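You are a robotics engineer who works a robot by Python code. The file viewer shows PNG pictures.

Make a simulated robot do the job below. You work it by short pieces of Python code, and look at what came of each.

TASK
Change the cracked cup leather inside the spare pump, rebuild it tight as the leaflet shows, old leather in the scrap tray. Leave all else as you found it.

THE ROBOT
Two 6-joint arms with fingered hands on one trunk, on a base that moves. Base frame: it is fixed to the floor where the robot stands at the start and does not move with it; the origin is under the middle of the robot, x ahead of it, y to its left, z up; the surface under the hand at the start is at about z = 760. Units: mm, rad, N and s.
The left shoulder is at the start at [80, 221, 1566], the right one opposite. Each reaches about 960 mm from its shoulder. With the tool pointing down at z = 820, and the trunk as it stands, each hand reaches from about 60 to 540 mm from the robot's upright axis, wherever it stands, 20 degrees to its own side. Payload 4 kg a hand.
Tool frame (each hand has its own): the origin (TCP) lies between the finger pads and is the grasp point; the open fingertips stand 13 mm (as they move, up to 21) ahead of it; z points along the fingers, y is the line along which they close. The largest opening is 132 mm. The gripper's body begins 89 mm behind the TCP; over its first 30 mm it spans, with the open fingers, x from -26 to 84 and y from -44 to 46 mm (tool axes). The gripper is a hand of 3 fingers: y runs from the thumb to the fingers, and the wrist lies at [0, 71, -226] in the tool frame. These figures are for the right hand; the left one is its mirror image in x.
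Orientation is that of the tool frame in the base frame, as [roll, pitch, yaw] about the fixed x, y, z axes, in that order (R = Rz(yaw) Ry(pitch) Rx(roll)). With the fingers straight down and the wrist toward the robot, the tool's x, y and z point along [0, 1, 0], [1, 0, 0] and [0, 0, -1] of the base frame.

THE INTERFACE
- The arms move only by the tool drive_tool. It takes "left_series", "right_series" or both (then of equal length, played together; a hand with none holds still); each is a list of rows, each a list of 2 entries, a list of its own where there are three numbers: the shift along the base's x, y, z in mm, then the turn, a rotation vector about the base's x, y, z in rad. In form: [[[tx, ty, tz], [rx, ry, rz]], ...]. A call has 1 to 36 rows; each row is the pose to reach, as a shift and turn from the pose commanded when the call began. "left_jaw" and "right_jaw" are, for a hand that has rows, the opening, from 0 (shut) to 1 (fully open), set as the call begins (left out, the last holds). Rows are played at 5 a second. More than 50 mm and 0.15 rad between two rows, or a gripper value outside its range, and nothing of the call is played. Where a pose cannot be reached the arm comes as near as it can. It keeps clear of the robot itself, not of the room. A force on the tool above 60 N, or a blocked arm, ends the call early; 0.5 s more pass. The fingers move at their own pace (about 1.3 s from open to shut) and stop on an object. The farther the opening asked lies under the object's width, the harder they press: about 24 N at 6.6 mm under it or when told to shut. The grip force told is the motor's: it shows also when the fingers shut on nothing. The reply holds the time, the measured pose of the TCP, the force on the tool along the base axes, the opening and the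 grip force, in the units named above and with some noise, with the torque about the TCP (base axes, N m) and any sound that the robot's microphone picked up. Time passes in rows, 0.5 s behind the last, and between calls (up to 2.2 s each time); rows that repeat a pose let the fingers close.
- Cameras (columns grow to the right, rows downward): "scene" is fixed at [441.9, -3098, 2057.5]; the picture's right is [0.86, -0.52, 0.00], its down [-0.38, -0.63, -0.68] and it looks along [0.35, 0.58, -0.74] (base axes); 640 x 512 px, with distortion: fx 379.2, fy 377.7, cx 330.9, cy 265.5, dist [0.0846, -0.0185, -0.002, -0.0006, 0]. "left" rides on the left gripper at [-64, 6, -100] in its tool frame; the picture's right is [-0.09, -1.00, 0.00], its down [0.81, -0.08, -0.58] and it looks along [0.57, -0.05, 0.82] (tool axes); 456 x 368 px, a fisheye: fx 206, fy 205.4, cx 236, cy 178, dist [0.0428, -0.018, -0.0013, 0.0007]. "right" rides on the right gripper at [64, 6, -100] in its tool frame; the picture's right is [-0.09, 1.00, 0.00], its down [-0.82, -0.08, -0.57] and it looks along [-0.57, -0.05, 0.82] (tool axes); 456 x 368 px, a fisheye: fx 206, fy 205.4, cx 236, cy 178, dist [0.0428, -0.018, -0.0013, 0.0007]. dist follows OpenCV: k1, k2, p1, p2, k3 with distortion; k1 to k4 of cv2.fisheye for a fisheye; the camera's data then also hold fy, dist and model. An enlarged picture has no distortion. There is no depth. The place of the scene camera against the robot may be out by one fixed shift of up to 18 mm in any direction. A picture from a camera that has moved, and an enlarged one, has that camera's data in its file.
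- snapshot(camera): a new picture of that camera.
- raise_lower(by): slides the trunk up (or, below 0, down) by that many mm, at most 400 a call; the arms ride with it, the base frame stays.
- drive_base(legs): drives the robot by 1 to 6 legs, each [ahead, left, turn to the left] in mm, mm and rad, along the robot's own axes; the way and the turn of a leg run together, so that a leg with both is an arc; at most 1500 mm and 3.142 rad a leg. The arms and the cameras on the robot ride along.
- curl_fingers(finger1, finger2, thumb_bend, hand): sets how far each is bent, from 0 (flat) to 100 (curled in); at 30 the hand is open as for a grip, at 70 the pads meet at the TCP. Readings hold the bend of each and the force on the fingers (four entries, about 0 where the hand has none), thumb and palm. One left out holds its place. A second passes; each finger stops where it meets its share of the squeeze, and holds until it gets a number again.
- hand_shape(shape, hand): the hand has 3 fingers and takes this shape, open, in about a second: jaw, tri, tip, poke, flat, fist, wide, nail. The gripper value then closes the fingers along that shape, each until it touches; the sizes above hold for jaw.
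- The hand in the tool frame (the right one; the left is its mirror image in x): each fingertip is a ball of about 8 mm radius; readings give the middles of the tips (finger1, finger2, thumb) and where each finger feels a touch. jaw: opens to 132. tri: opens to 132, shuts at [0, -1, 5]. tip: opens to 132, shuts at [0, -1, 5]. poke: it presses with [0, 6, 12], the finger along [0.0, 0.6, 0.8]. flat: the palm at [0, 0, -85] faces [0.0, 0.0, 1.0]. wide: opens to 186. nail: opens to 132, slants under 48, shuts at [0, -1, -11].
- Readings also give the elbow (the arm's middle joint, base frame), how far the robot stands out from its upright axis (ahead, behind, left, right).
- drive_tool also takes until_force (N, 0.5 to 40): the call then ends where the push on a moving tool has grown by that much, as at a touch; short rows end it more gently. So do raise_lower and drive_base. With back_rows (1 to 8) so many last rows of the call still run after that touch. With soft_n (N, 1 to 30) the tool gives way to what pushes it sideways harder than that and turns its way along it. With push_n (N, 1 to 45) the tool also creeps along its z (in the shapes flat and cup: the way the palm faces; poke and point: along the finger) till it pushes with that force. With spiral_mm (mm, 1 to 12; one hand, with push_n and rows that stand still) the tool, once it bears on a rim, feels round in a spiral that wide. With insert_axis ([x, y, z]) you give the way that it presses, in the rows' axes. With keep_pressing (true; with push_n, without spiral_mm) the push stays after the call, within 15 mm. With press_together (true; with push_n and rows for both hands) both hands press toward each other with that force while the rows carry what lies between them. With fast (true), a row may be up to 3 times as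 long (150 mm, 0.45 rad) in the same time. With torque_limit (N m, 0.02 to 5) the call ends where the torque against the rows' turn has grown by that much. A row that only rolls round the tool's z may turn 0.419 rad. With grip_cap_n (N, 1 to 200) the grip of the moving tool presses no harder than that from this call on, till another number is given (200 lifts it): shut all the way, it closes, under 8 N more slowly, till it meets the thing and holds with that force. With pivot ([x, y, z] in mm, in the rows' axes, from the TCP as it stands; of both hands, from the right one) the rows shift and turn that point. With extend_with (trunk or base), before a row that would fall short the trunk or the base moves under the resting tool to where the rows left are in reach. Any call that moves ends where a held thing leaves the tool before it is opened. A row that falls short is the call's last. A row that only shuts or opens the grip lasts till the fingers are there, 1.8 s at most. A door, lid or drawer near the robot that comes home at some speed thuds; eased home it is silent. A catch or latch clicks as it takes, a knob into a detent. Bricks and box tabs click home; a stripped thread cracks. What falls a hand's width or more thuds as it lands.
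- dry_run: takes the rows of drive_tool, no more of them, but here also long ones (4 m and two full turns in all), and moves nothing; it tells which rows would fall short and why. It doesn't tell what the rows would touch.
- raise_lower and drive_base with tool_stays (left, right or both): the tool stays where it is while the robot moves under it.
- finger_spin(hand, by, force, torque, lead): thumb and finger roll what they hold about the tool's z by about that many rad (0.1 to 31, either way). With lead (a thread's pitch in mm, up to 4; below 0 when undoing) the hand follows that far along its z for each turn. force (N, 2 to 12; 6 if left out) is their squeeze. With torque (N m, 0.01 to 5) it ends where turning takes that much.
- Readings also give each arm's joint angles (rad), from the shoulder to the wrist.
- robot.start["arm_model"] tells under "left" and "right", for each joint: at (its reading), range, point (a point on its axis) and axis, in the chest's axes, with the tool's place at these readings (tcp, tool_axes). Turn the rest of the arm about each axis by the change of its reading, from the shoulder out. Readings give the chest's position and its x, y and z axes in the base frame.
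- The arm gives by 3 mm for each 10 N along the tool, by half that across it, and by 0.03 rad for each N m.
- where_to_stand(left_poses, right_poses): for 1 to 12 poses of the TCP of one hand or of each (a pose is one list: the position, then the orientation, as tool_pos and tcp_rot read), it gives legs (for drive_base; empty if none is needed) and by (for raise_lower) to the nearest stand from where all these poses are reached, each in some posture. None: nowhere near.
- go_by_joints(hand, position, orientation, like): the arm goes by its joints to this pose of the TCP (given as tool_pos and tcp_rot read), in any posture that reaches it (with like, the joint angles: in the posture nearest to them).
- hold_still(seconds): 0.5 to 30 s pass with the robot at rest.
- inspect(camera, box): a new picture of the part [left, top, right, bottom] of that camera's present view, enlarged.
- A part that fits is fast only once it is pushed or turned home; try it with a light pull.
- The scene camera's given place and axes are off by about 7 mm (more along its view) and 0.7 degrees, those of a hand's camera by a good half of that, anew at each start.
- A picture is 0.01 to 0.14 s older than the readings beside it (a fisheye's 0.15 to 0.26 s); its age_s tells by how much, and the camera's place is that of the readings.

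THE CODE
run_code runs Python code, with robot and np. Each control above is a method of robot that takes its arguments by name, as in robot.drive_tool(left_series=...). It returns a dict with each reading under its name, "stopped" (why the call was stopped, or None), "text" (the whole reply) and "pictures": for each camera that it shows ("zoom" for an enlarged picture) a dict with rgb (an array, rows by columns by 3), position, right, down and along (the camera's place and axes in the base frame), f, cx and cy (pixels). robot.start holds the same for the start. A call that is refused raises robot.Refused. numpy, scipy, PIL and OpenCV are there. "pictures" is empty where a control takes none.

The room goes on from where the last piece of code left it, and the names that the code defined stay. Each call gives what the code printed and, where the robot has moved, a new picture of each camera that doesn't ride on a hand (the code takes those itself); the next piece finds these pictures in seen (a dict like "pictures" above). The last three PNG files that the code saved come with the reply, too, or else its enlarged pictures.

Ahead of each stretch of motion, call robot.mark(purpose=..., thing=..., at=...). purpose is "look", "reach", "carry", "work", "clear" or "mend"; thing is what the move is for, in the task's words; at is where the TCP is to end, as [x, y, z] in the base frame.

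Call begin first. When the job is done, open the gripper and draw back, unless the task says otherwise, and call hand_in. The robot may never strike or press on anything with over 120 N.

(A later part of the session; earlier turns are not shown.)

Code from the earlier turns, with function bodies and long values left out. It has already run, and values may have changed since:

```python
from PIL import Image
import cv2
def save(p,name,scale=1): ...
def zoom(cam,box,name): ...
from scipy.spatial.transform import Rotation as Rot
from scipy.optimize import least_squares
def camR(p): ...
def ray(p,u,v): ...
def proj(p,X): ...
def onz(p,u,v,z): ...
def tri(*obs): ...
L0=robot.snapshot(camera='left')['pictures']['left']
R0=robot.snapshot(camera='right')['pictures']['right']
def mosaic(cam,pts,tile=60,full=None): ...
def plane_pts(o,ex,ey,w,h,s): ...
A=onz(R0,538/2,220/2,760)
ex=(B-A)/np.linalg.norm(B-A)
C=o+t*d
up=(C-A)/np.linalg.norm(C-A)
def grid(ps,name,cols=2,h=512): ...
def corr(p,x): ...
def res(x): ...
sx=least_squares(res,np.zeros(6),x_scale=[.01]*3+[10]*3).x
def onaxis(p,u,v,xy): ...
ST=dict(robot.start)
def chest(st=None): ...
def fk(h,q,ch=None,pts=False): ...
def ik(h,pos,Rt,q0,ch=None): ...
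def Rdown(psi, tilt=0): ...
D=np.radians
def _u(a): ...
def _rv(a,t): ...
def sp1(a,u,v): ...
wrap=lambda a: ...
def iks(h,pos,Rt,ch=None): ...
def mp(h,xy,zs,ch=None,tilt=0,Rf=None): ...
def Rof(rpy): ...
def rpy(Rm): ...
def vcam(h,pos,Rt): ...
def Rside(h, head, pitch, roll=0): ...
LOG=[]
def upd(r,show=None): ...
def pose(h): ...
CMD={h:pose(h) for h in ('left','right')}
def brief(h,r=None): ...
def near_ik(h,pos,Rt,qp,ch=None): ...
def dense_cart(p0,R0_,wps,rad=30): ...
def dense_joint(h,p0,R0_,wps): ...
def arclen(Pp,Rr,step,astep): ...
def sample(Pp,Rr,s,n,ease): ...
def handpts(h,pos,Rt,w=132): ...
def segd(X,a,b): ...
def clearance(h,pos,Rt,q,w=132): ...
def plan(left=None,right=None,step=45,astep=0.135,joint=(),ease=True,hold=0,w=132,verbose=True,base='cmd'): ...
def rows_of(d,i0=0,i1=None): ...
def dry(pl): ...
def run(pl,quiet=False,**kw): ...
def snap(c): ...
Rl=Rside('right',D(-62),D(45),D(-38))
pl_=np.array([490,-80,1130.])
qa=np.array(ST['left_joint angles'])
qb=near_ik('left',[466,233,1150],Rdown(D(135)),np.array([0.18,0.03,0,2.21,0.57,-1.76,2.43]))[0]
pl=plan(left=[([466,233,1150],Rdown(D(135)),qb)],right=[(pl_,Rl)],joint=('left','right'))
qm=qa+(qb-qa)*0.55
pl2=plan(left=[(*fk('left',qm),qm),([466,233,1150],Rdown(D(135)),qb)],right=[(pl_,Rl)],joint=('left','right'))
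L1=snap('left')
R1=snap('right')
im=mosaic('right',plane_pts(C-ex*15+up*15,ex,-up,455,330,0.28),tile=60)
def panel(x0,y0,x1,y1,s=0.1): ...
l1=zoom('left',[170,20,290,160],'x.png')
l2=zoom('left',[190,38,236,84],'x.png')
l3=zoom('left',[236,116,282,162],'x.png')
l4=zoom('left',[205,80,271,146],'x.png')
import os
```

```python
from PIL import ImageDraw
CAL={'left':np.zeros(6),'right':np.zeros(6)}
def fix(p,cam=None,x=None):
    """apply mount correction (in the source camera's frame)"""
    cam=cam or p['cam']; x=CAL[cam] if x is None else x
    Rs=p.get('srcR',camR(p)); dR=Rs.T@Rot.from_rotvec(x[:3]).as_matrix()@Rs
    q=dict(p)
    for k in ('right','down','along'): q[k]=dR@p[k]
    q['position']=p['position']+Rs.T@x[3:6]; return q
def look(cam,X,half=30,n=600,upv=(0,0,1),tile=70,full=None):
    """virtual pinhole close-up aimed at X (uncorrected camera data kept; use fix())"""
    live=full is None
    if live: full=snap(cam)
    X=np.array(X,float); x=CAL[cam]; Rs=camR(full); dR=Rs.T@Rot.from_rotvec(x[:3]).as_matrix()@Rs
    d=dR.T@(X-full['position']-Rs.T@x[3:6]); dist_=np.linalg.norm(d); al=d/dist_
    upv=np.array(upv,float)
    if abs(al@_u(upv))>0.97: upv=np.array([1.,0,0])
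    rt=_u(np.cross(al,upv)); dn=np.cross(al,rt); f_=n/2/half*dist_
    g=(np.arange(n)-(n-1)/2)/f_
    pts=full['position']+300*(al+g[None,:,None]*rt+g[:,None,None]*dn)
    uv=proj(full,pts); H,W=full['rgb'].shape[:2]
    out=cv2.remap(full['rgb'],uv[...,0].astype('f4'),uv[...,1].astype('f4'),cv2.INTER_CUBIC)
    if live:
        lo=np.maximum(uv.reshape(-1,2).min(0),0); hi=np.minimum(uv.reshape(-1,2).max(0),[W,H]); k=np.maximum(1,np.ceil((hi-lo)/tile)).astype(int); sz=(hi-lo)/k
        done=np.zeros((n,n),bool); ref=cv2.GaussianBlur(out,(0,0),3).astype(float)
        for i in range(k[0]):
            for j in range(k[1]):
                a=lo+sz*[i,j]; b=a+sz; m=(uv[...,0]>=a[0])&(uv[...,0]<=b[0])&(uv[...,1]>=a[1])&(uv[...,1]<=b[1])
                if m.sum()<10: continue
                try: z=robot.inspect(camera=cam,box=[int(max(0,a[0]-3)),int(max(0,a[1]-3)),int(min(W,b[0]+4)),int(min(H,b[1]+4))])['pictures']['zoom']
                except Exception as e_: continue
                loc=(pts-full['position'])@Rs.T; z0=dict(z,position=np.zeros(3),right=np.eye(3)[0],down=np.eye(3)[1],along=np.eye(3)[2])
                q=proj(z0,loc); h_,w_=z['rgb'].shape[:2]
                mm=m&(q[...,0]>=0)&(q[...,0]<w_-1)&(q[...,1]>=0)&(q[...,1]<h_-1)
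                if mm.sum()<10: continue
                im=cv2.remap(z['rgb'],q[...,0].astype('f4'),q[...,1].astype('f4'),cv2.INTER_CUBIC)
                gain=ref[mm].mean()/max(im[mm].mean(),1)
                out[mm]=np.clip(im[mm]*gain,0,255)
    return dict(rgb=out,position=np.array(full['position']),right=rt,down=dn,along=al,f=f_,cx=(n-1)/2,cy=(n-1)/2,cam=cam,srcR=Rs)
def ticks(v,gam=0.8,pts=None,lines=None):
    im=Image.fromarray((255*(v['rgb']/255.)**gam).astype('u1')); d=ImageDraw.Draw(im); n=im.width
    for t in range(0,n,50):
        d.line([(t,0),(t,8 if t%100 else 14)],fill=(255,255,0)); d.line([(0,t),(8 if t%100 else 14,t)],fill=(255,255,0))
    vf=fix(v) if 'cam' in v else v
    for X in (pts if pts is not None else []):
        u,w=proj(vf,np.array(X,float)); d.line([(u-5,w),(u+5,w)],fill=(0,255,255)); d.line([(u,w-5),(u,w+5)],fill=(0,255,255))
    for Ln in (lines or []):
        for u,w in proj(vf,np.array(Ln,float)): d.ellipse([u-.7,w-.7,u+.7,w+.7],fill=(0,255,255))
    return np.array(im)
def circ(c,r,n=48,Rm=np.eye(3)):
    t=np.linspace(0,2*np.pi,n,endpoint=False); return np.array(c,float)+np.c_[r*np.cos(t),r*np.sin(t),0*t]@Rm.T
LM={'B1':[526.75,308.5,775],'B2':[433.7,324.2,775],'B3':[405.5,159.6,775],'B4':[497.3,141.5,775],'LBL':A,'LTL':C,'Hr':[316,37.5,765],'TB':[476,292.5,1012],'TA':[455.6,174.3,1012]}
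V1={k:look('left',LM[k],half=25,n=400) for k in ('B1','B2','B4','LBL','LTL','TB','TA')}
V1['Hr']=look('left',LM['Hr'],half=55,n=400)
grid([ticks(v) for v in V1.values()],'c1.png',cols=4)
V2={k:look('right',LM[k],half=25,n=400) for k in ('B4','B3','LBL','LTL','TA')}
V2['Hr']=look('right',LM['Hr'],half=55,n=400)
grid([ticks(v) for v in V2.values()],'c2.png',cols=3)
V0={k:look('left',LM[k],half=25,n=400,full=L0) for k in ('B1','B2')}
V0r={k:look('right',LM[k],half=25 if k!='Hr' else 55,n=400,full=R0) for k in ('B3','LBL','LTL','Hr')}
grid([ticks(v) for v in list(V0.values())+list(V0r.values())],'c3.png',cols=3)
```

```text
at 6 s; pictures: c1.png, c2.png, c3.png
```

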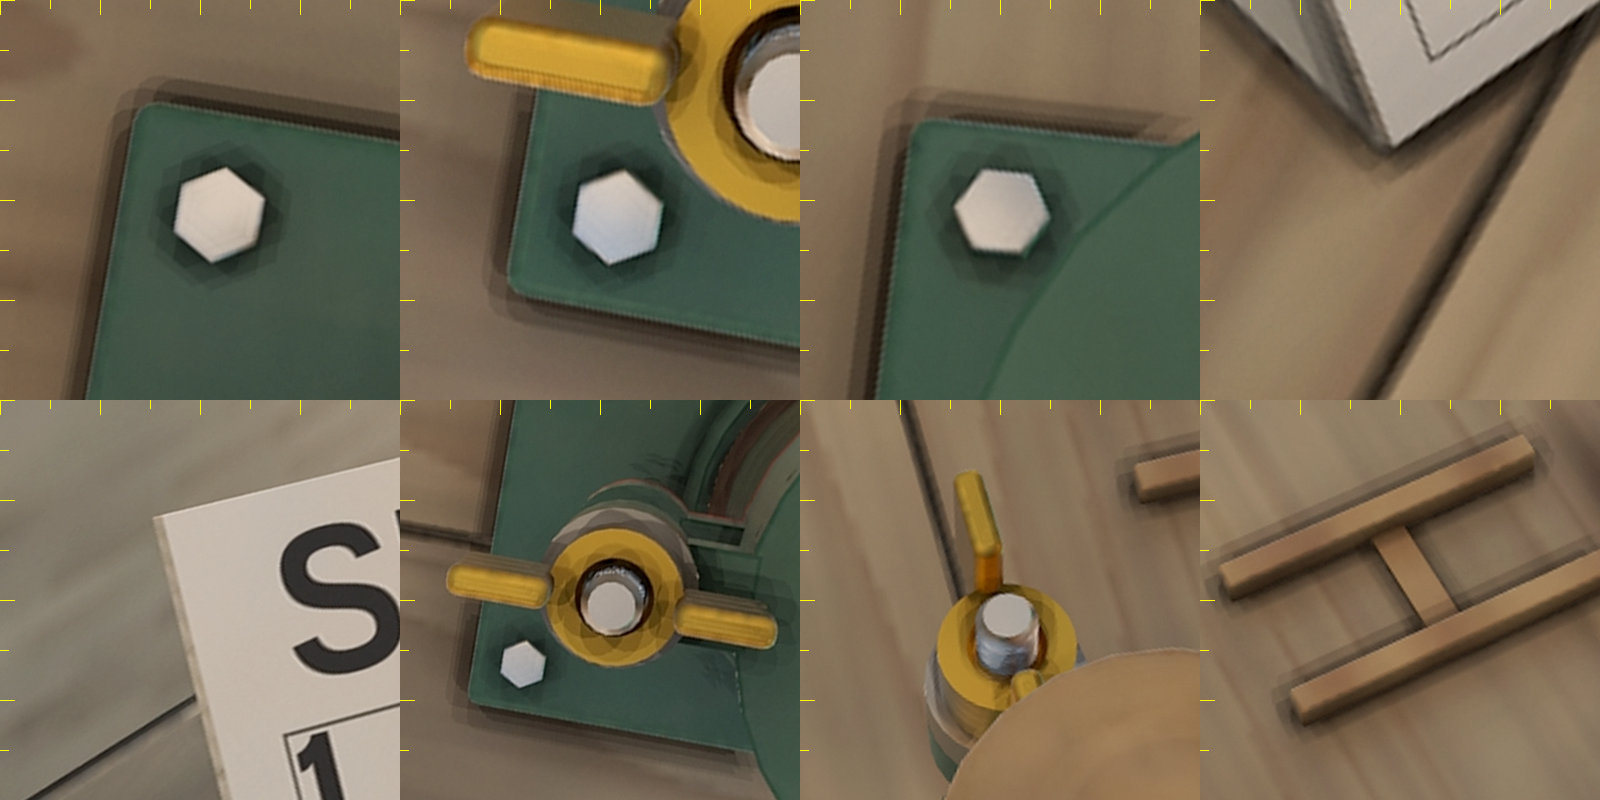

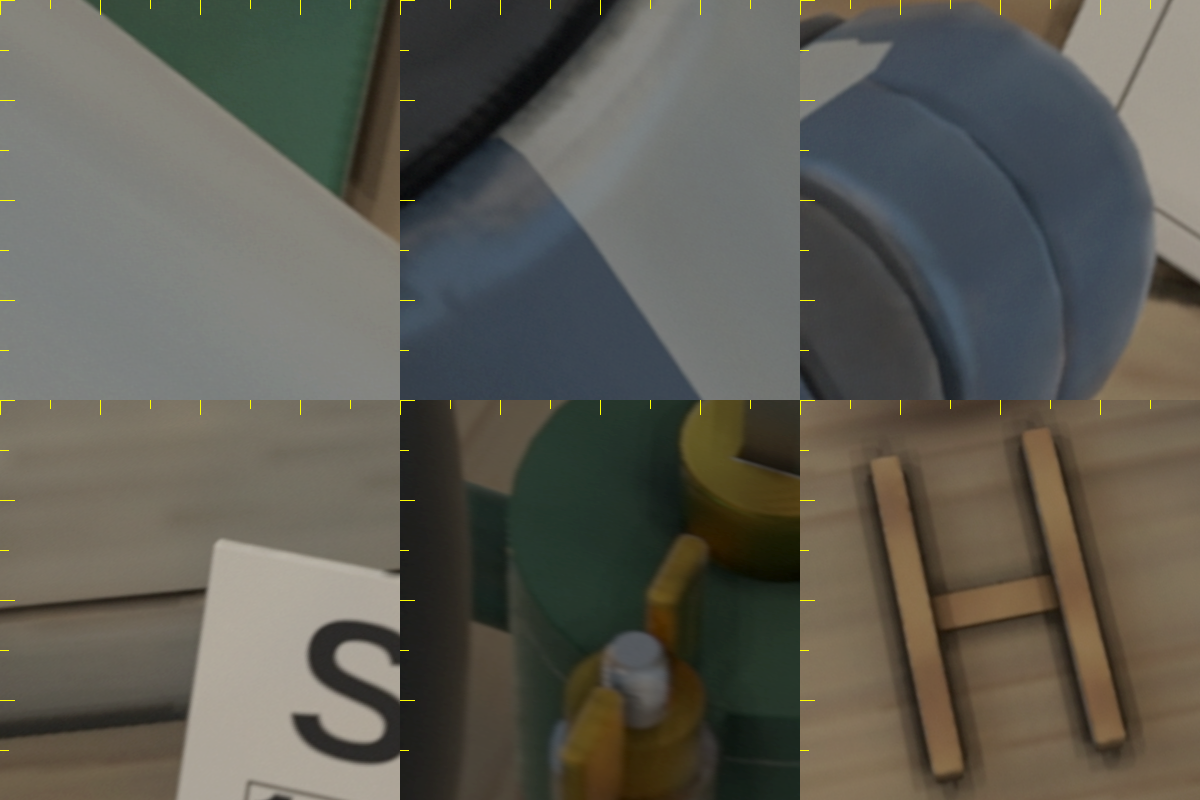

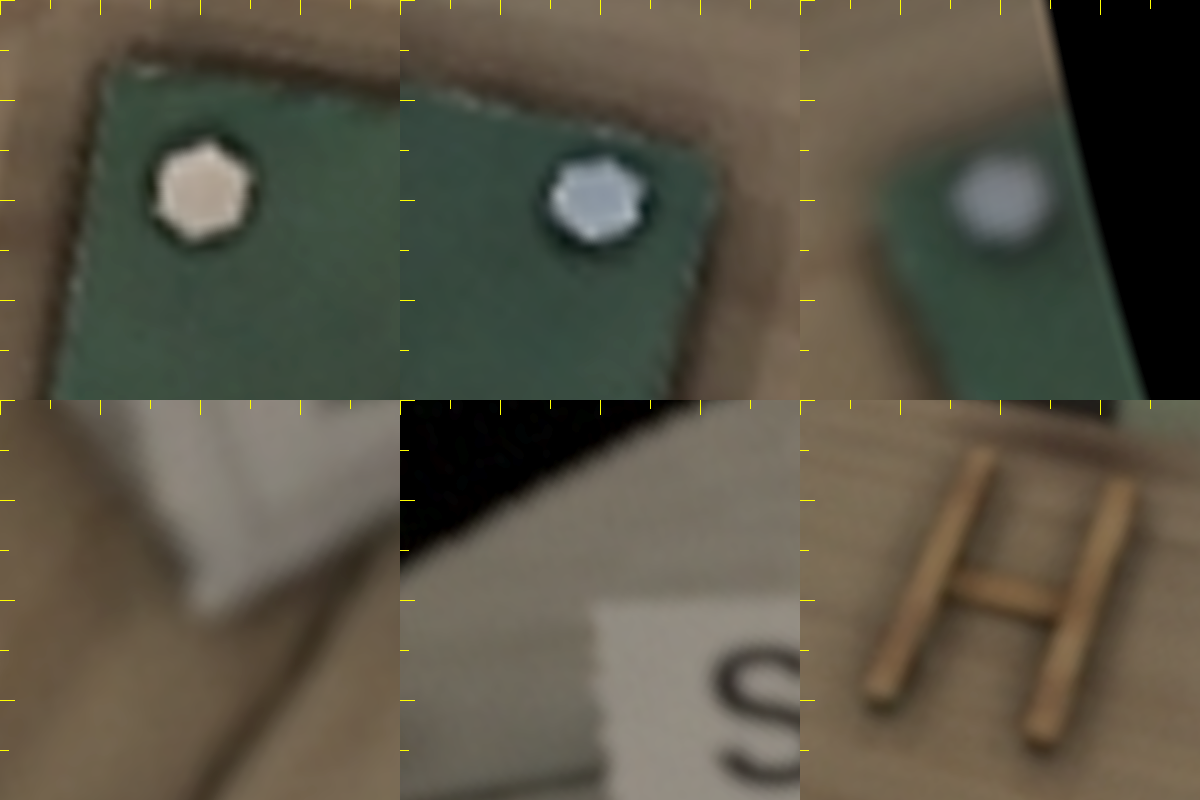

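```python
ps=np.array([snap('left')['position'] for i in range(6)]); print(ps.std(0),ps.mean(0))
OB=[]
def ob(v,uv,name,sig=0.3): OB.append((v,np.array(uv,float),name,sig))
for k,uv in dict(B1=(219,215),B2=(218,218),B4=(202,211),LBL=(192,146),LTL=(165,117),TB=(211,207),TA=(207,215),Hr=(215,177)).items(): ob(V1[k],uv,k,0.4 if k[0] in 'BT' else 1.0)
for k,uv in dict(LTL=(217,142),TA=(235,251),Hr=(196,202)).items(): ob(V2[k],uv,k,0.6)
for k,uv in dict(B1=(203,191),B2=(198,199)).items(): ob(V0[k],uv,k,0.6)
for k,uv in dict(B3=(202,199),LBL=(207,212),LTL=(196,204),Hr=(203,194)).items(): ob(V0r[k],uv,k,1.0)
PM=np.array([465.8,233.4,D(80.1),84,47,775,58,1012])
def pumppts(m):
    c=np.array([m[0],m[1],0]); a=np.array([np.cos(m[2]),np.sin(m[2]),0]); b=np.array([a[1],-a[0],0]); Z=np.array([0,0,1.])
    return {'B1':c+a*m[3]+b*m[4]+Z*m[5],'B2':c+a*m[3]-b*m[4]+Z*m[5],'B3':c-a*m[3]-b*m[4]+Z*m[5],'B4':c-a*m[3]+b*m[4]+Z*m[5],'TB':c+a*m[6]+Z*m[7],'TA':c-a*m[6]+Z*m[7]}
def BA(verbose=True):
    global PM
    fr=sorted({o[2] for o in OB}-set(pumppts(PM)))
    x0=np.r_[CAL['left'],CAL['right'],PM,np.concatenate([LM[k] for k in fr])]
    def res(x):
        pts=pumppts(x[12:20]); pts.update({k:x[20+3*i:23+3*i] for i,k in enumerate(fr)}); r=[]
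        for v,uv,k,sg in OB:
            q=fix(v,x=x[:6] if v['cam']=='left' else x[6:12]); X=pts[k]
            r+=list((proj(q,X)-uv)/q['f']*np.linalg.norm(X-q['position'])/sg)
        return np.r_[r,x[0:3]/0.005,x[3:6]/2.5,x[6:9]/0.005,x[9:12]/2.5]
    s=least_squares(res,x0,x_scale='jac',loss='soft_l1',f_scale=2); x=s.x; sd=np.sqrt(np.diag(np.linalg.pinv(s.jac.T@s.jac)))
    CAL['left']=x[:6]; CAL['right']=x[6:12]; PM=x[12:20]
    for i,k in enumerate(fr): LM[k]=x[20+3*i:23+3*i]
    LM.update(pumppts(PM))
    if verbose:
        k_=[57.3]*3+[1]*3
        print('L',x[:6]*k_,sd[:6]*k_);print('R',x[6:12]*k_,sd[6:12]*k_); print('PM',PM,np.degrees(PM[2]),sd[12:20])
        print({k:LM[k] for k in fr+['TA','TB']}); print([(o[2],o[0]['cam'][0],round(float(np.hypot(*s.fun[2*i:2*i+2])*o[3]),1)) for i,o in enumerate(OB)])
BA()
KN=look('left',[PM[0],PM[1],1072],half=35); KR=look('right',[PM[0],PM[1],1020],half=80)
sc=corr(zoom('scene',[60,35,100,90],'v2.png'),sx)
grid([ticks(KN,lines=[circ([PM[0],PM[1],1072],21)]),ticks(KR),sc['rgb']],'v2.png',cols=3)
```

```text
[0. 0. 0.] [ 504.5  281.9 1251.7]
L [ 0.17 -0.13  0.15  1.3  -3.19  3.01] [0.11 0.1  0.12 0.71 1.34 1.62]
R [ 0.05  0.05 -0.03  2.81  2.22 -2.92] [0.14 0.21 0.14 1.13 1.32 2.25]
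PM [ 466.69  233.98    1.4    82.06   47.05  774.11   58.64 1004.84] 80.1560355221776 [0.75 0.41 0.   0.5  0.41 3.74 0.48 2.9 ]
{'Hr': array([310.5 ,  37.04, 761.24]), 'LBL': array([593.8 , -20.3 , 770.91]), 'LTL': array([ 721.4 , -110.03, 1022.17]), 'TA': array([ 456.67,  176.21, 1004.84]), 'TB': array([ 476.72,  291.75, 1004.84])}
[('B1', 'l', 0.0), ('B2', 'l', 0.0), ('B4', 'l', 0.1), ('LBL', 'l', 0.5), ('LTL', 'l', 0.4), ('TB', 'l', 0.0), ('TA', 'l', 0.1), ('Hr', 'l', 0.4), ('LTL', 'r', 0.2), ('TA', 'r', 0.1), ('Hr', 'r', 0.0), ('B1', 'l', 0.1), ('B2', 'l', 0.1), ('B3', 'r', 0.2), ('LBL', 'r', 0.5), ('LTL', 'r', 0.3), ('Hr', 'r', 0.3)]
at 6 s; pictures: v2.png
```

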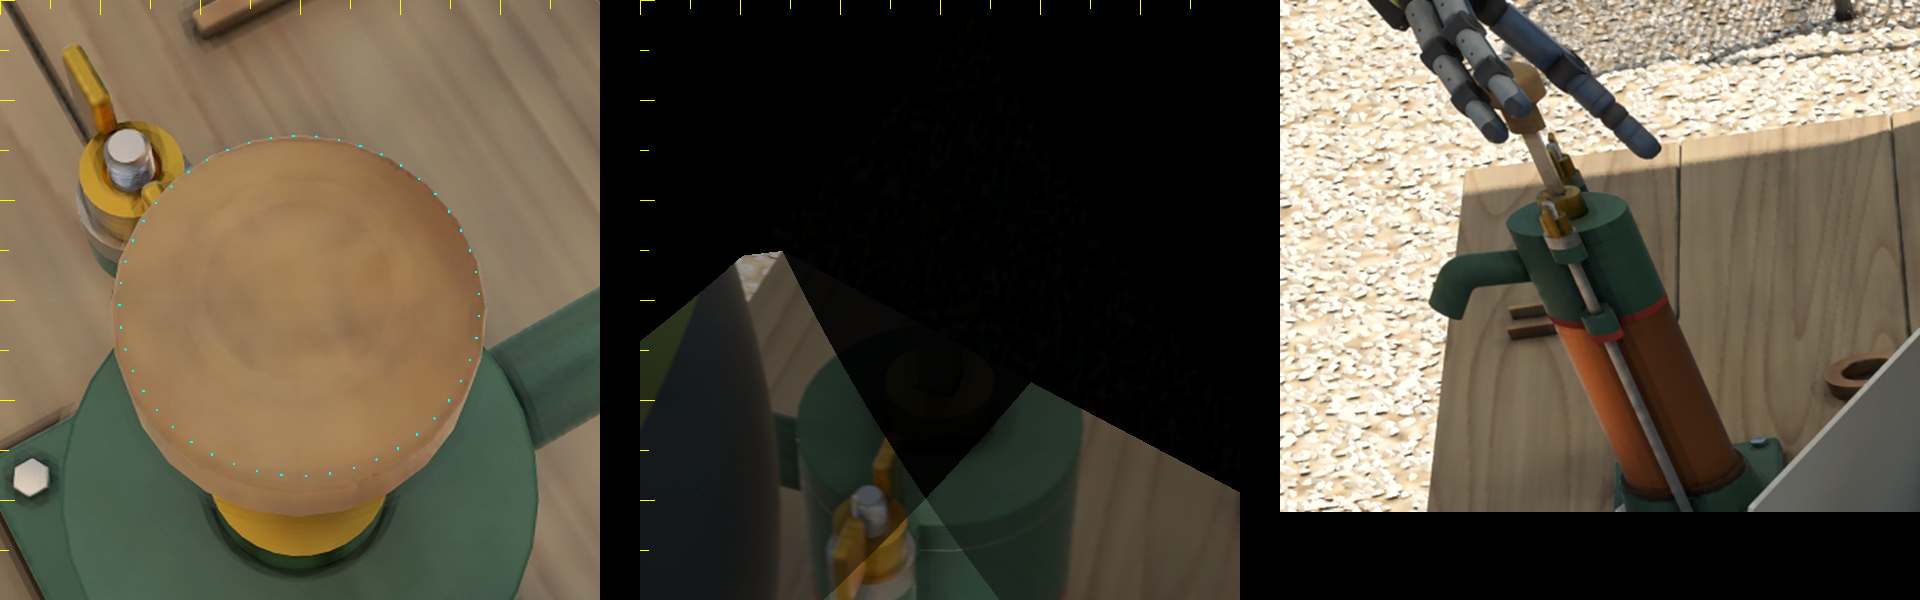

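```python
import functools
_plan=plan
def plan(*a,base='meas',**k): return _plan(*a,base=base,**k)
def go(h,wps,jaw=None,step=45,astep=0.135,joint=False,hold=0,ease=True,w=None,minmg=0.0,base='meas',quiet=False,**kw):
    pl=plan(**{h:wps},step=step,astep=astep,joint=(h,) if joint else (),hold=hold,ease=ease,w=w or (jaw*132 if jaw is not None else ST[h+'_grip_width']),base=base,verbose=not quiet)
    assert pl[h]['mg']>minmg and pl[h]['dq']<0.6,'reach'
    if jaw is not None: kw[h+'_jaw']=float(jaw)
    return run(pl,quiet=quiet,**kw)
def big(p,s=2): return np.array(Image.fromarray(p['rgb']).resize((p['rgb'].shape[1]*s,p['rgb'].shape[0]*s),Image.LANCZOS))
PC=PM[:2].copy()
robot.mark(purpose='reach',thing='pump knob',at=[PC[0],PC[1],1067])
r=upd(robot.hand_shape(shape='tip',hand='left')); print(ST['left_fingertips'])
r=go('left',[([PC[0],PC[1],1067],Rdown(D(135)))],jaw=0.48,step=22)
print(r['text'])
v=look('left',[PC[0],PC[1],1065],half=55,upv=-pose('left')[1][:,0]); grid([big(snap('left')),ticks(v,lines=[circ([PC[0],PC[1],1071],21.7)])],'v.png')
```

```text
[[-12.4, 74.3, 4.9], [12.5, 74.3, 5.4], [-0.4, -75.2, 3.9]]
left rows 6 min margin 0.26@0 max dq 0.05 q [ 0.19 -0.06  0.    2.04  0.56 -1.55  2.28] {'rod': 7, 'rodA': 52, 'rodB': 43}
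left t 8.4 pos [ 466.3  234.8 1066.3] rpy [-179.9    0.  -134.6] F [0.0, -0.2, -0.4] T [0.04, 0.0, 0.0] w 56.0 gf 0.1 ff [0.0, 0.1, 0.0, 0.0, 0.1, 0.0] | stopped: None
   ["left joints allow a turn about the tool's z of: [0.698, -0.698]"]
t: 8.4
left_tool_pos: [466.3, 234.8, 1066.3]
left_tcp_rot: [-3.139, 0.0, -2.35]
left_contact_force: [0.0, -0.2, -0.4]
left_torque: [0.04, 0.0, 0.0]
left_grip_width: 56.0
left_gripper_force: 0.1
left_shape: tip
left_bend: [53.0, 53.0, 53.0]
left_finger forces: [0.0, 0.1, 0.0, 0.0, 0.1, 0.0]
left_fingertips: [[-12.2, 36.9, 5.2], [11.8, 37.9, 4.6], [0.3, -36.4, 2.8]]
left_joint angles: [0.187, -0.07, 0.0, 2.056, 0.559, -1.543, 2.288]
left_elbow: [94.2, 224.2, 1189.5]
right_tool_pos: [488.7, -81.6, 1132.1]
right_tcp_rot: [2.585, -0.59, -0.242]
right_contact_force: [0.0, -1.2, -0.2]
right_torque: [-0.01, 0.03, 0.0]
right_grip_width: 132.1
right_gripper_force: 0.1
right_shape: jaw
right_bend: [30.0, 30.0, 30.0]
right_finger forces: [0.0, 0.0, 0.1, 0.1, 0.1, 0.0]
right_fingertips: [[12.1, 74.1, 5.4], [-12.2, 73.8, 5.0], [-0.4, -74.8, 4.2]]
right_joint angles: [-0.651, 0.047, 0.0, 2.021, -0.347, -1.562, 2.337]
right_elbow: [124.4, -186.3, 1193.7]
left joints allow a turn about the tool's z of: [0.698, -0.698]
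trunk travel left (down, up): [-818.0, 22.0]
robot x, y, heading: [1.1, -2.3, -0.001]
stands out: [542.0, 290.0, 343.0, 320.0]
chest position: [2.8, 0.9, 1566.6]
chest axes: [[1.0, 0.0, -0.0016], [0.0, 1.0, -0.0005], [0.0016, 0.0005, 1.0]]
at 9 s; pictures: scene, v.png
```

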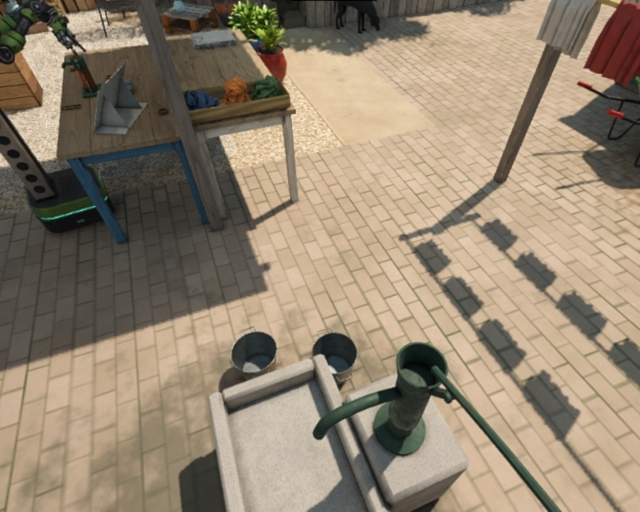

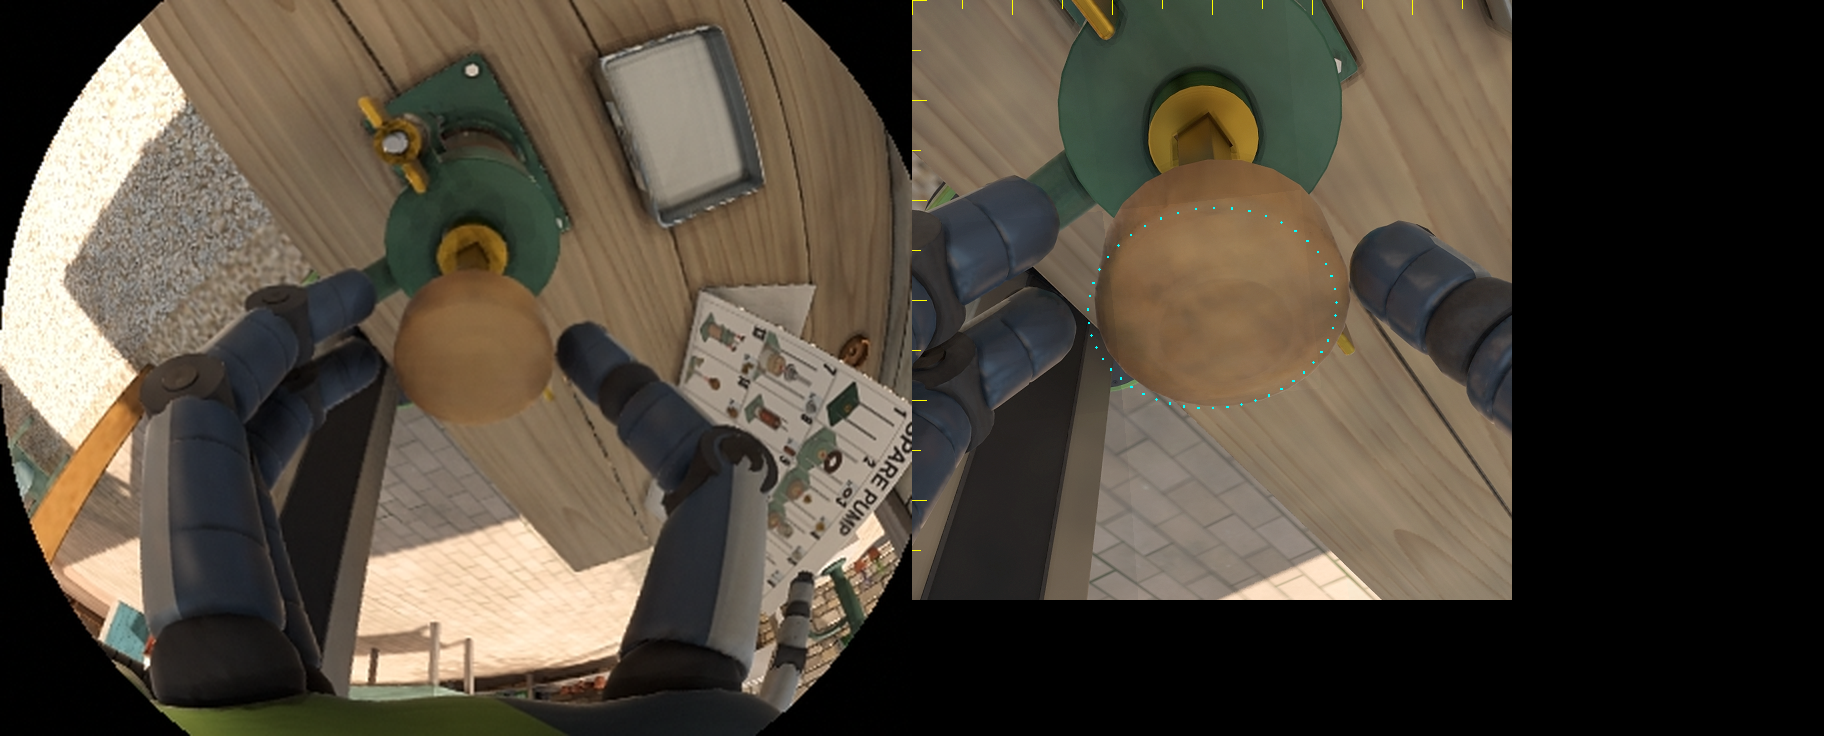

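```python
def tips(h):
    p,Rt=pose(h); return p+np.array(ST[h+'_fingertips'])@Rt.T
def ball(v,c,r=8,n=40):
    d=_u(c-fix(v)['position']); a=_u(np.cross(d,[0.3,0.2,1])); b=np.cross(d,a); t=np.linspace(0,2*np.pi,n,endpoint=False)
    return c+r*(np.cos(t)[:,None]*a+np.sin(t)[:,None]*b)
upv=-pose('left')[1][:,0]
W=[look('left',t,half=16,n=400,upv=upv) for t in tips('left')]
W2={k:look('left',LM[k],half=20,n=400) for k in ('B1','TB','LTL')}
W3=look('left',[PC[0],PC[1],1068],half=30,n=400,upv=upv); W4=look('left',[PC[0],PC[1],990],half=45,n=400,upv=upv)
grid([ticks(w,lines=[ball(w,t)]) for w,t in zip(W,tips('left'))]+[ticks(W3,lines=[circ([*PC,1071],21.7),circ([*PC,1054],21.7)])]+[ticks(w,pts=[LM[k]]) for k,w in W2.items()]+[ticks(W4,lines=[circ([*PC,990],14),circ([*PC,974],38)])],'v.png',cols=4)
p_,Rt=pose('left'); s_=snap('left'); print(Rt.T@(s_['position']-p_),camR(s_)@Rt)
```

```text
[-66.08   4.99 -99.11] [[-0.09 -1.    0.  ]
 [ 0.82 -0.08 -0.57]
 [ 0.57 -0.05  0.82]]
at 9 s; pictures: v.png
```

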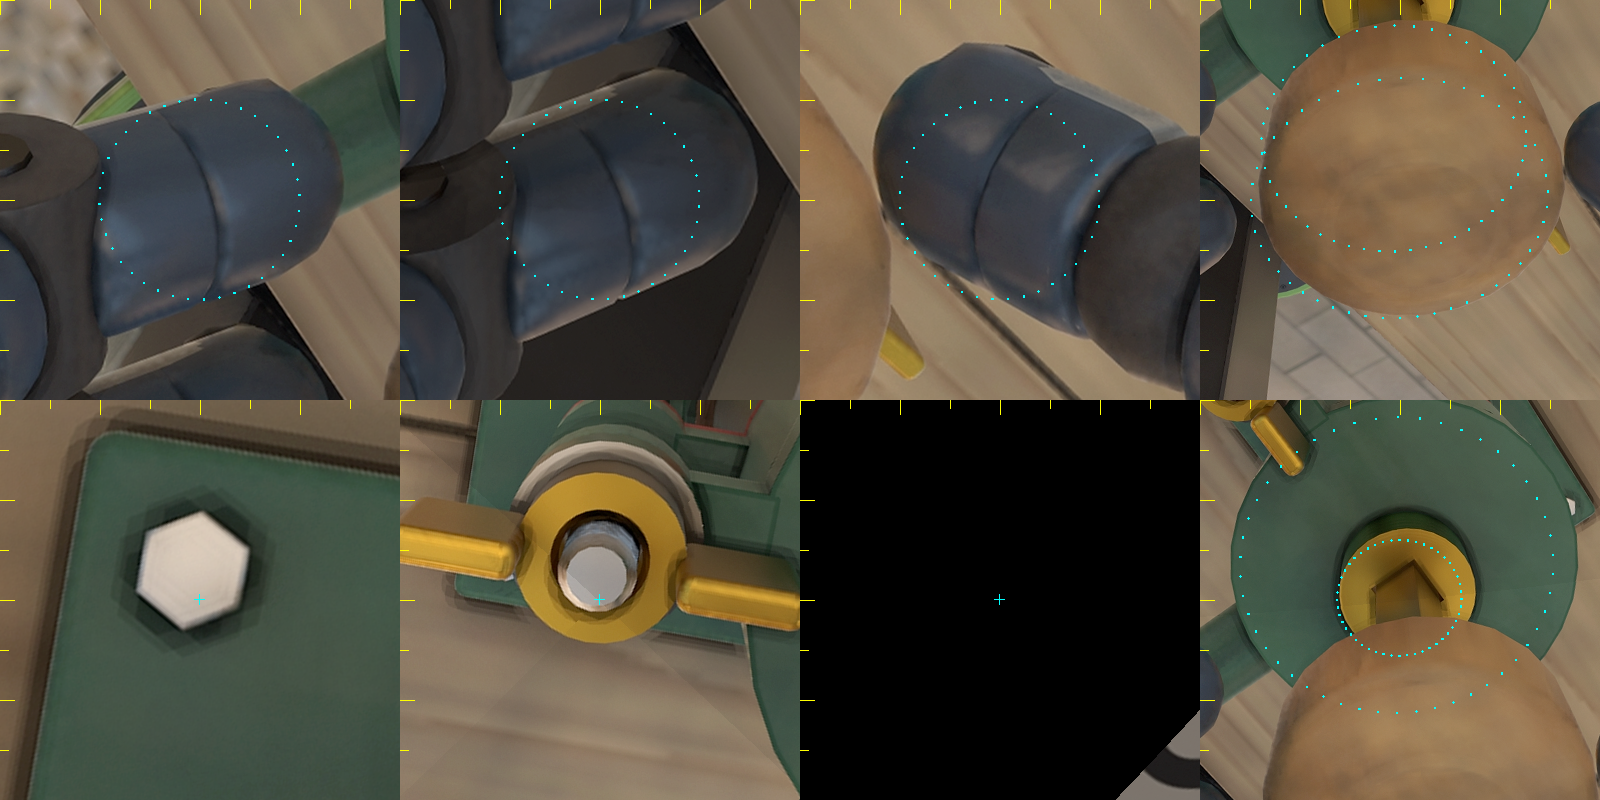

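```python
for i in range(4):
    r=robot.snapshot(camera='left'); s_=r['pictures']['left']; print(r.get('t'),r.get('left_tool_pos'),r.get('left_tcp_rot'),s_['position'],s_['age_s'])
print(r['text']); print(r.keys())
print('fk',fk('left',ST['left_joint angles'])[0],'cmd',CMD['left'][0],'meas',pose('left')[0])
for p in (L0,L1,R0,R1): print(p['position'])
print(LOG[0])
```

```text
None None None [ 509.   285.5 1165.4] 0.167
None None None [ 509.   285.5 1165.4] 0.167
None None None [ 509.   285.5 1165.4] 0.167
None None None [ 509.   285.5 1165.4] 0.167
taken
dict_keys(['stopped', 'text', 'taken', 'pictures'])
fk [ 463.33  233.43 1068.78] cmd [ 466.69  233.98 1067.  ] meas [ 466.3  234.8 1066.3]
[ 574.6  335.9 1051.5]
[ 504.5  281.9 1251.7]
[ 552.7   65.5 1053.1]
[ 504.5  -37.2 1240.4]
t: 5.7
left_tool_pos: [463.4, 232.1, 1152.3]
left_tcp_rot: [3.136, 0.002, -2.358]
left_contact_force: [0.0, 0.3, 0.5]
left_torque: [-0.01, 0.03, -0.01]
left_grip_width: 131.8
left_gripper_force: 0.1
left_shape: jaw
left_bend: [30.0, 30.0, 30.0]
left_finger forces: [0.0, 0.0, 0.1, 0.0, 0.1, 0.1]
left_fingertips: [[-12.4, 74.3, 4.9], [12.5, 74.3, 5.4], [-0.4, -75.2, 3.9]]
left_joint angles: [0.178, 0.03, 0.0, 2.229, 0.565, -1.777, 2.433]
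left_elbow: [128.2, 228.8, 1191.4]
right_tool_pos: [488.8, -81.6, 1132.0]
right_tcp_rot: [2.585, -0.59, -0.242]
right_contact_force: [0.0, -0.6, -0.3]
right_torque: [-0.02, -0.03, 0.01]
right_grip_width: 132.1
right_gripper_force: 0.1
right_shape: jaw
right_bend: [30.0, 30.0, 30.0]
right_finger forces: [0.0, 0.0, 0.1, 0.0, 0.1, 0.1]
right_fingertips: [[12.1, 74.1, 5.4], [-12.2, 73.8, 5.0], [-0.4, -74.8, 4.2]]
right_joint angles: [-0.651, 0.047, 0.0, 2.021, -0.347, -1.562, 2.337]
right_elbow: [124.4, -186.3, 1193.7]
left joints allow a turn about the tool's z of: [0.349, -0.524]
right joints allow a turn about the tool's z of: [0.524, -0.698]
trunk travel left (down, up): [-818.0, 22.0]
robot x, y, heading: [1.1, -2.3, -0.001]
stands out: [542.0, 290.0, 335.0, 320.0]
chest position: [2.9, 0.8, 1566.6]
chest axes: [[1.0, 0.0, -0.0018], [0.0, 1.0, -0.0005], [0.0018, 0.0005, 1.0]]
at 9 s; pictures: none, as the robot has not moved
```

```python
r=upd(robot.hold_still(seconds=0.5)); brief('left',r); brief('right'); print(ST['left_fingertips'],ST['left_joint angles'],ST['chest position'],ST['chest axes'],ST['robot x, y, heading'])
for h in ('left','right'):
    p_,Rt=pose(h); s_=snap(h); print(s_['position'],Rt.T@(s_['position']-p_),(camR(s_)@Rt).round(3).tolist())
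W2b={k:look('left',LM[k],half=20,n=400) for k in ('B1','TB')}
W=[look('left',t,half=16,n=400,upv=upv) for t in tips('left')]
grid([ticks(w,lines=[ball(w,t)]) for w,t in zip(W,tips('left'))]+[ticks(w,pts=[LM[k]]) for k,w in W2b.items()],'v.png',cols=3)
```

```text
left t 9.0 pos [ 466.4  234.8 1066.4] rpy [-179.9    0.1 -134.6] F [0.6, -0.4, 0.6] T [-0.03, -0.04, -0.01] w 62.9 gf 0.1 ff [0.0, 0.0, 0.0, 0.1, 0.0, 0.1] | stopped: None
right t 9.0 pos [ 488.7  -81.7 1132.1] rpy [148.1 -33.8 -13.9] F [-0.2, -0.2, -0.4] T [0.0, -0.01, 0.02] w 132.1 gf 0.2 ff [0.0, 0.0, 0.1, 0.1, 0.0, 0.1] | stopped: None
[[-11.6, 39.2, 5.1], [11.8, 38.1, 5.0], [0.1, -40.9, 4.2]] [0.187, -0.07, 0.0, 2.056, 0.559, -1.543, 2.288] [2.8, 0.9, 1566.6] [[1.0, 0.0, -0.0016], [0.0, 1.0, -0.0006], [0.0016, 0.0006, 1.0]] [1.1, -2.3, -0.001]
[ 509.   285.5 1165.6] [-66.21   5.06 -99.08] [[-0.093, -0.996, 0.0], [0.814, -0.076, -0.575], [0.573, -0.053, 0.818]]
[ 504.4  -37.3 1240.5] [ 64.13   6.44 -99.06] [[-0.094, 0.996, -0.002], [-0.813, -0.078, -0.578], [-0.575, -0.053, 0.816]]
at 9 s; pictures: scene, v.png
```

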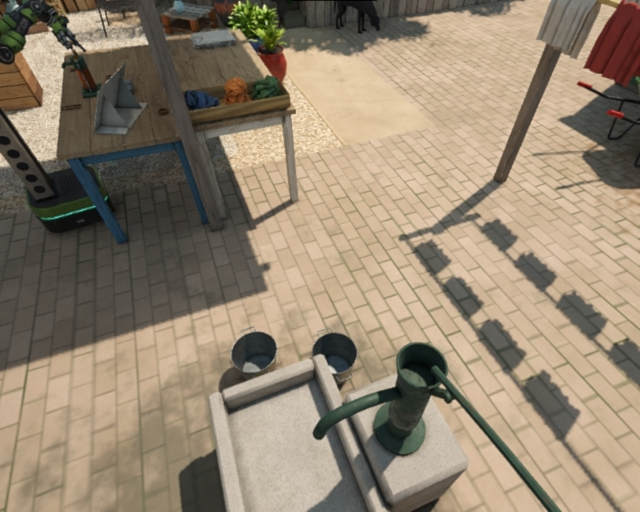

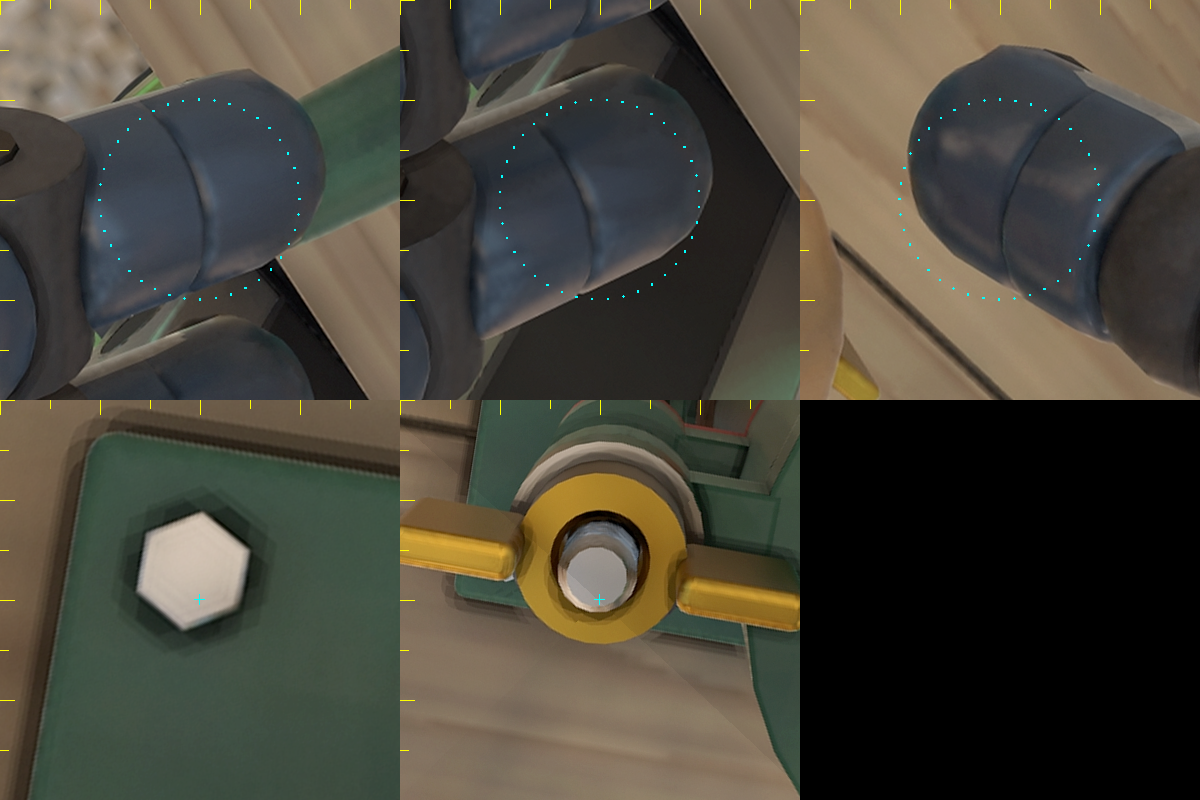

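```python
_M=Rot.from_matrix(np.array([[-0.093,-0.996,0.0],[0.814,-0.076,-0.575],[0.573,-0.053,0.818]])).as_matrix()
_M2=Rot.from_matrix(np.array([[-0.093,0.996,0.0],[-0.814,-0.076,-0.575],[-0.573,-0.053,0.818]])).as_matrix()
MOUNT={'left':(np.array([-64,6,-100.]),_M),'right':(np.array([64,6,-100.]),_M2)}
def truecam(cam,tool,x=None):
    x=CAL[cam] if x is None else x; c,M=MOUNT[cam]; Rs=M@tool[1].T
    return tool[0]+tool[1]@c+Rs.T@x[3:6], Rot.from_rotvec(x[:3]).as_matrix().T@Rs
def fix(p,cam=None,x=None):
    cam=cam or p['cam']; pos,Rn=truecam(cam,p['tool'],x); Rs=p.get('srcR',camR(p)); q=dict(p)
    for k in ('right','down','along'): q[k]=Rn.T@(Rs@p[k])
    q['position']=pos; return q
def snap(c):
    p=robot.snapshot(camera=c)['pictures'][c]
    if c!='scene': p=dict(p,cam=c,tool=pose(c))
    return p
_look=look
def look(cam,X,half=30,n=600,upv=(0,0,1),tile=70,full=None):
    tool=pose(cam) if full is None else full['tool']; f0=full or snap(cam)
    pos,Rn=truecam(cam,tool); Rs=camR(f0); Xg=f0['position']+Rs.T@(Rn@(np.array(X,float)-pos))
    keep=CAL[cam]; CAL[cam]=np.zeros(6)
    try: v=_look(cam,Xg,half,n,upv,tile,full)
    finally: CAL[cam]=keep
    v['tool']=tool; return v
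T0={h:(np.array(robot.start[h+'_tool_pos']),Rof(robot.start[h+'_tcp_rot'])) for h in ('left','right')}
T1={'left':(np.array([463.4,232.1,1152.3]),Rof([3.136,0.002,-2.358])),'right':(np.array([488.75,-81.6,1132.05]),Rof([2.585,-0.59,-0.242]))}
for v in V1.values(): v['tool']=T1['left']
for v in V2.values(): v['tool']=T1['right']
for v in V0.values(): v['tool']=T0['left']
for v in V0r.values(): v['tool']=T0['right']
for v in list(W2b.values())+W+[W3,W4]: v['tool']=pose('left')
KN['tool']=T1['left']; L0.update(cam='left',tool=T0['left']); R0.update(cam='right',tool=T0['right']); L1.update(cam='left',tool=T1['left']); R1.update(cam='right',tool=T1['right'])
ob(W2b['B1'],(193,171),'B1',0.4); ob(W2b['TB'],(196,175),'TB',0.3)
FIXED={}
for i,(w,uv) in enumerate(zip(W,[(222,172),(210,168),(212,156)])):
    FIXED['tipL%d'%i]=tips('left')[i]; ob(w,uv,'tipL%d'%i,0.8)
def BA(verbose=True):
    global PM
    fr=sorted({o[2] for o in OB}-set(pumppts(PM))-set(FIXED))
    x0=np.r_[CAL['left'],CAL['right'],PM,np.concatenate([LM[k] for k in fr])]
    def res(x):
        pts=pumppts(x[12:20]); pts.update(FIXED); pts.update({k:x[20+3*i:23+3*i] for i,k in enumerate(fr)}); r=[]
        for v,uv,k,sg in OB:
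            q=fix(v,x=x[:6] if v['cam']=='left' else x[6:12]); X=pts[k]
            r+=list((proj(q,X)-uv)/q['f']*np.linalg.norm(X-q['position'])/sg)
        return np.r_[r,x[0:3]/0.005,x[3:6]/2.5,x[6:9]/0.005,x[9:12]/2.5]
    s=least_squares(res,x0,x_scale='jac',loss='soft_l1',f_scale=2); x=s.x; sd=np.sqrt(np.diag(np.linalg.pinv(s.jac.T@s.jac)))
    CAL['left']=x[:6]; CAL['right']=x[6:12]; PM=x[12:20]
    for i,k in enumerate(fr): LM[k]=x[20+3*i:23+3*i]
    LM.update(pumppts(PM))
    if verbose:
        k_=[57.3]*3+[1]*3
        print('L',x[:6]*k_,sd[:6]*k_);print('R',x[6:12]*k_,sd[6:12]*k_); print('PM',PM,np.degrees(PM[2]),sd[12:20])
        print({k:LM[k] for k in fr+['TA','TB']}); print([(o[2],o[0]['cam'][0],round(float(np.hypot(*s.fun[2*i:2*i+2])*o[3]),1)) for i,o in enumerate(OB)])
BA(); PC=PM[:2].copy()
v=look('left',[*PC,1060],half=40,upv=upv); v2=look('left',[*PC,990],half=50,upv=upv)
grid([ticks(v,lines=[circ([*PC,1071],22),circ([*PC,1054],22)]+[ball(v,t) for t in tips('left')]),ticks(v2,lines=[circ([*PC,988],15),circ([*PC,973],40)]),ticks(KN,lines=[circ([*PC,1071],22),circ([*PC,1054],22)])],'v.png',cols=3)
```

```text
L [ 0.18 -0.1   0.11  0.71 -2.93  3.71] [0.08 0.09 0.1  0.42 0.51 0.95]
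R [ 0.02  0.22  0.01  2.55  2.27 -3.17] [0.14 0.22 0.14 1.15 1.15 1.65]
PM [ 466.37  233.47    1.4    82.32   47.26  772.77   58.47 1005.68] 80.24009877197169 [0.63 0.39 0.   0.44 0.34 2.9  0.42 1.94]
{'Hr': array([310.19,  36.43, 760.63]), 'LBL': array([594.04, -21.15, 769.72]), 'LTL': array([ 721.44, -109.37, 1022.45]), 'TA': array([ 456.46,  175.85, 1005.68]), 'TB': array([ 476.28,  291.09, 1005.68])}
[('B1', 'l', 0.1), ('B2', 'l', 0.0), ('B4', 'l', 0.2), ('LBL', 'l', 0.6), ('LTL', 'l', 0.5), ('TB', 'l', 0.1), ('TA', 'l', 0.1), ('Hr', 'l', 0.4), ('LTL', 'r', 0.2), ('TA', 'r', 0.1), ('Hr', 'r', 0.3), ('B1', 'l', 0.3), ('B2', 'l', 0.3), ('B3', 'r', 0.3), ('LBL', 'r', 0.6), ('LTL', 'r', 0.7), ('Hr', 'r', 0.8), ('B1', 'l', 0.1), ('TB', 'l', 0.0), ('tipL0', 'l', 0.5), ('tipL1', 'l', 0.7), ('tipL2', 'l', 0.5)]
at 9 s; pictures: v.png
```

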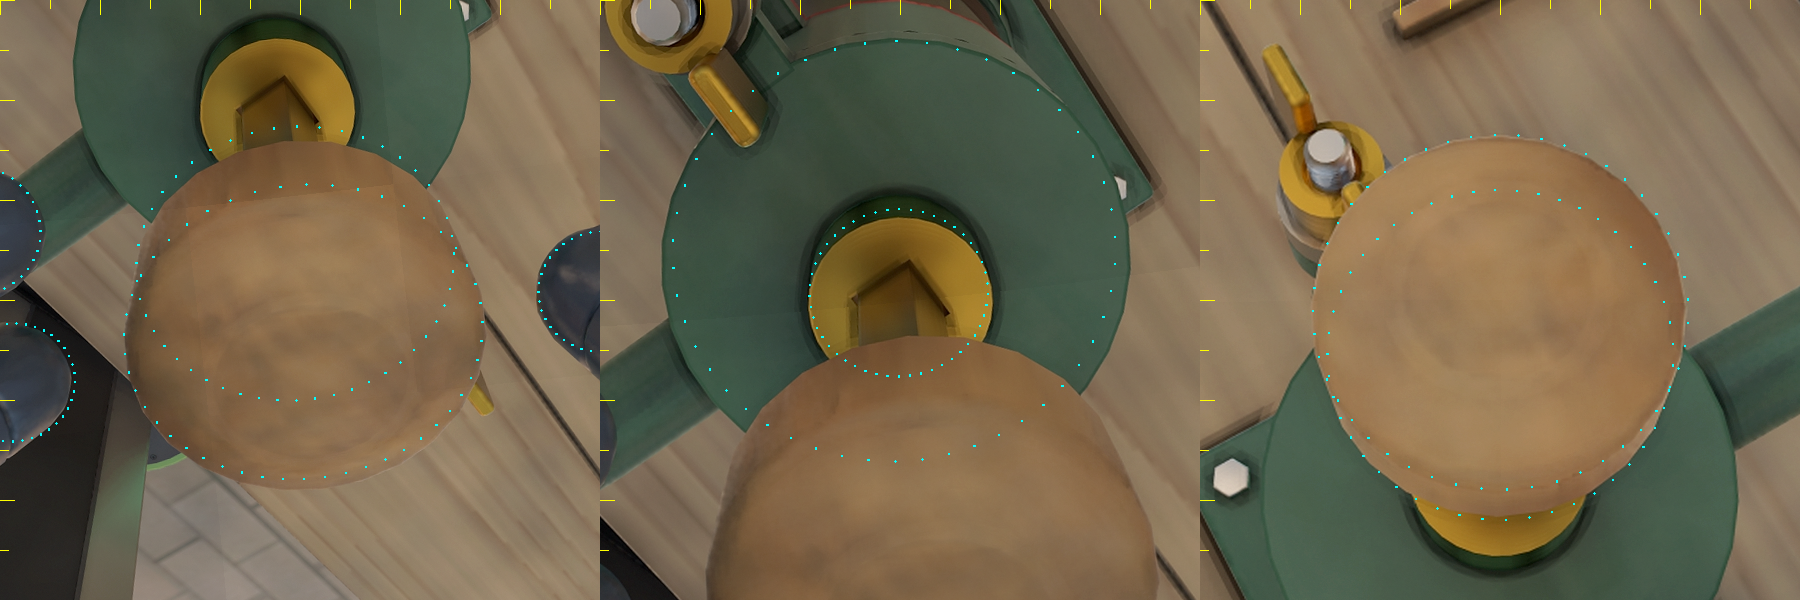

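```python
KN0=v
robot.mark(purpose='work',thing='pump knob: unscrew',at=[PC[0],PC[1],1069])
r=go('left',[([PC[0],PC[1],1069],Rdown(D(135)))],jaw=0.40,quiet=True)
r=upd(robot.finger_spin(hand='left',by=-3.14,lead=-2,force=8,torque=1.2)); brief('left',r); print(ST['left_fingertips'])
v=look('left',[*PC,1060],half=40,upv=upv); v2=look('left',[*PC,990],half=50,upv=upv)
grid([ticks(v,lines=[circ([*PC,1073.5],21.8),circ([*PC,1057],21.8)]+[ball(v,t) for t in tips('left')]),ticks(v2,lines=[circ([*PC,992],14.6),circ([*PC,976],41)]),ticks(KN0,lines=[circ([*PC,1073.5],21.8),circ([*PC,1057],21.8)])],'v.png',cols=3)
```

```text
left t 56.8 pos [ 467.2  234.9 1072. ] rpy [ 179.9   -0.5 -117.4] F [0.6, 0.4, 0.5] T [0.02, 0.02, 0.0] w 47.3 gf 0.0 ff [0.0, 0.1, 0.0, 0.1, 0.0, 0.1] | stopped: None
   ['fingers rolled: -3.142', 'strokes: 5']
[[-11.7, 31.5, 5.7], [12.2, 31.4, 5.3], [0.5, -31.9, 4.0]]
at 57 s; pictures: scene, v.png
```

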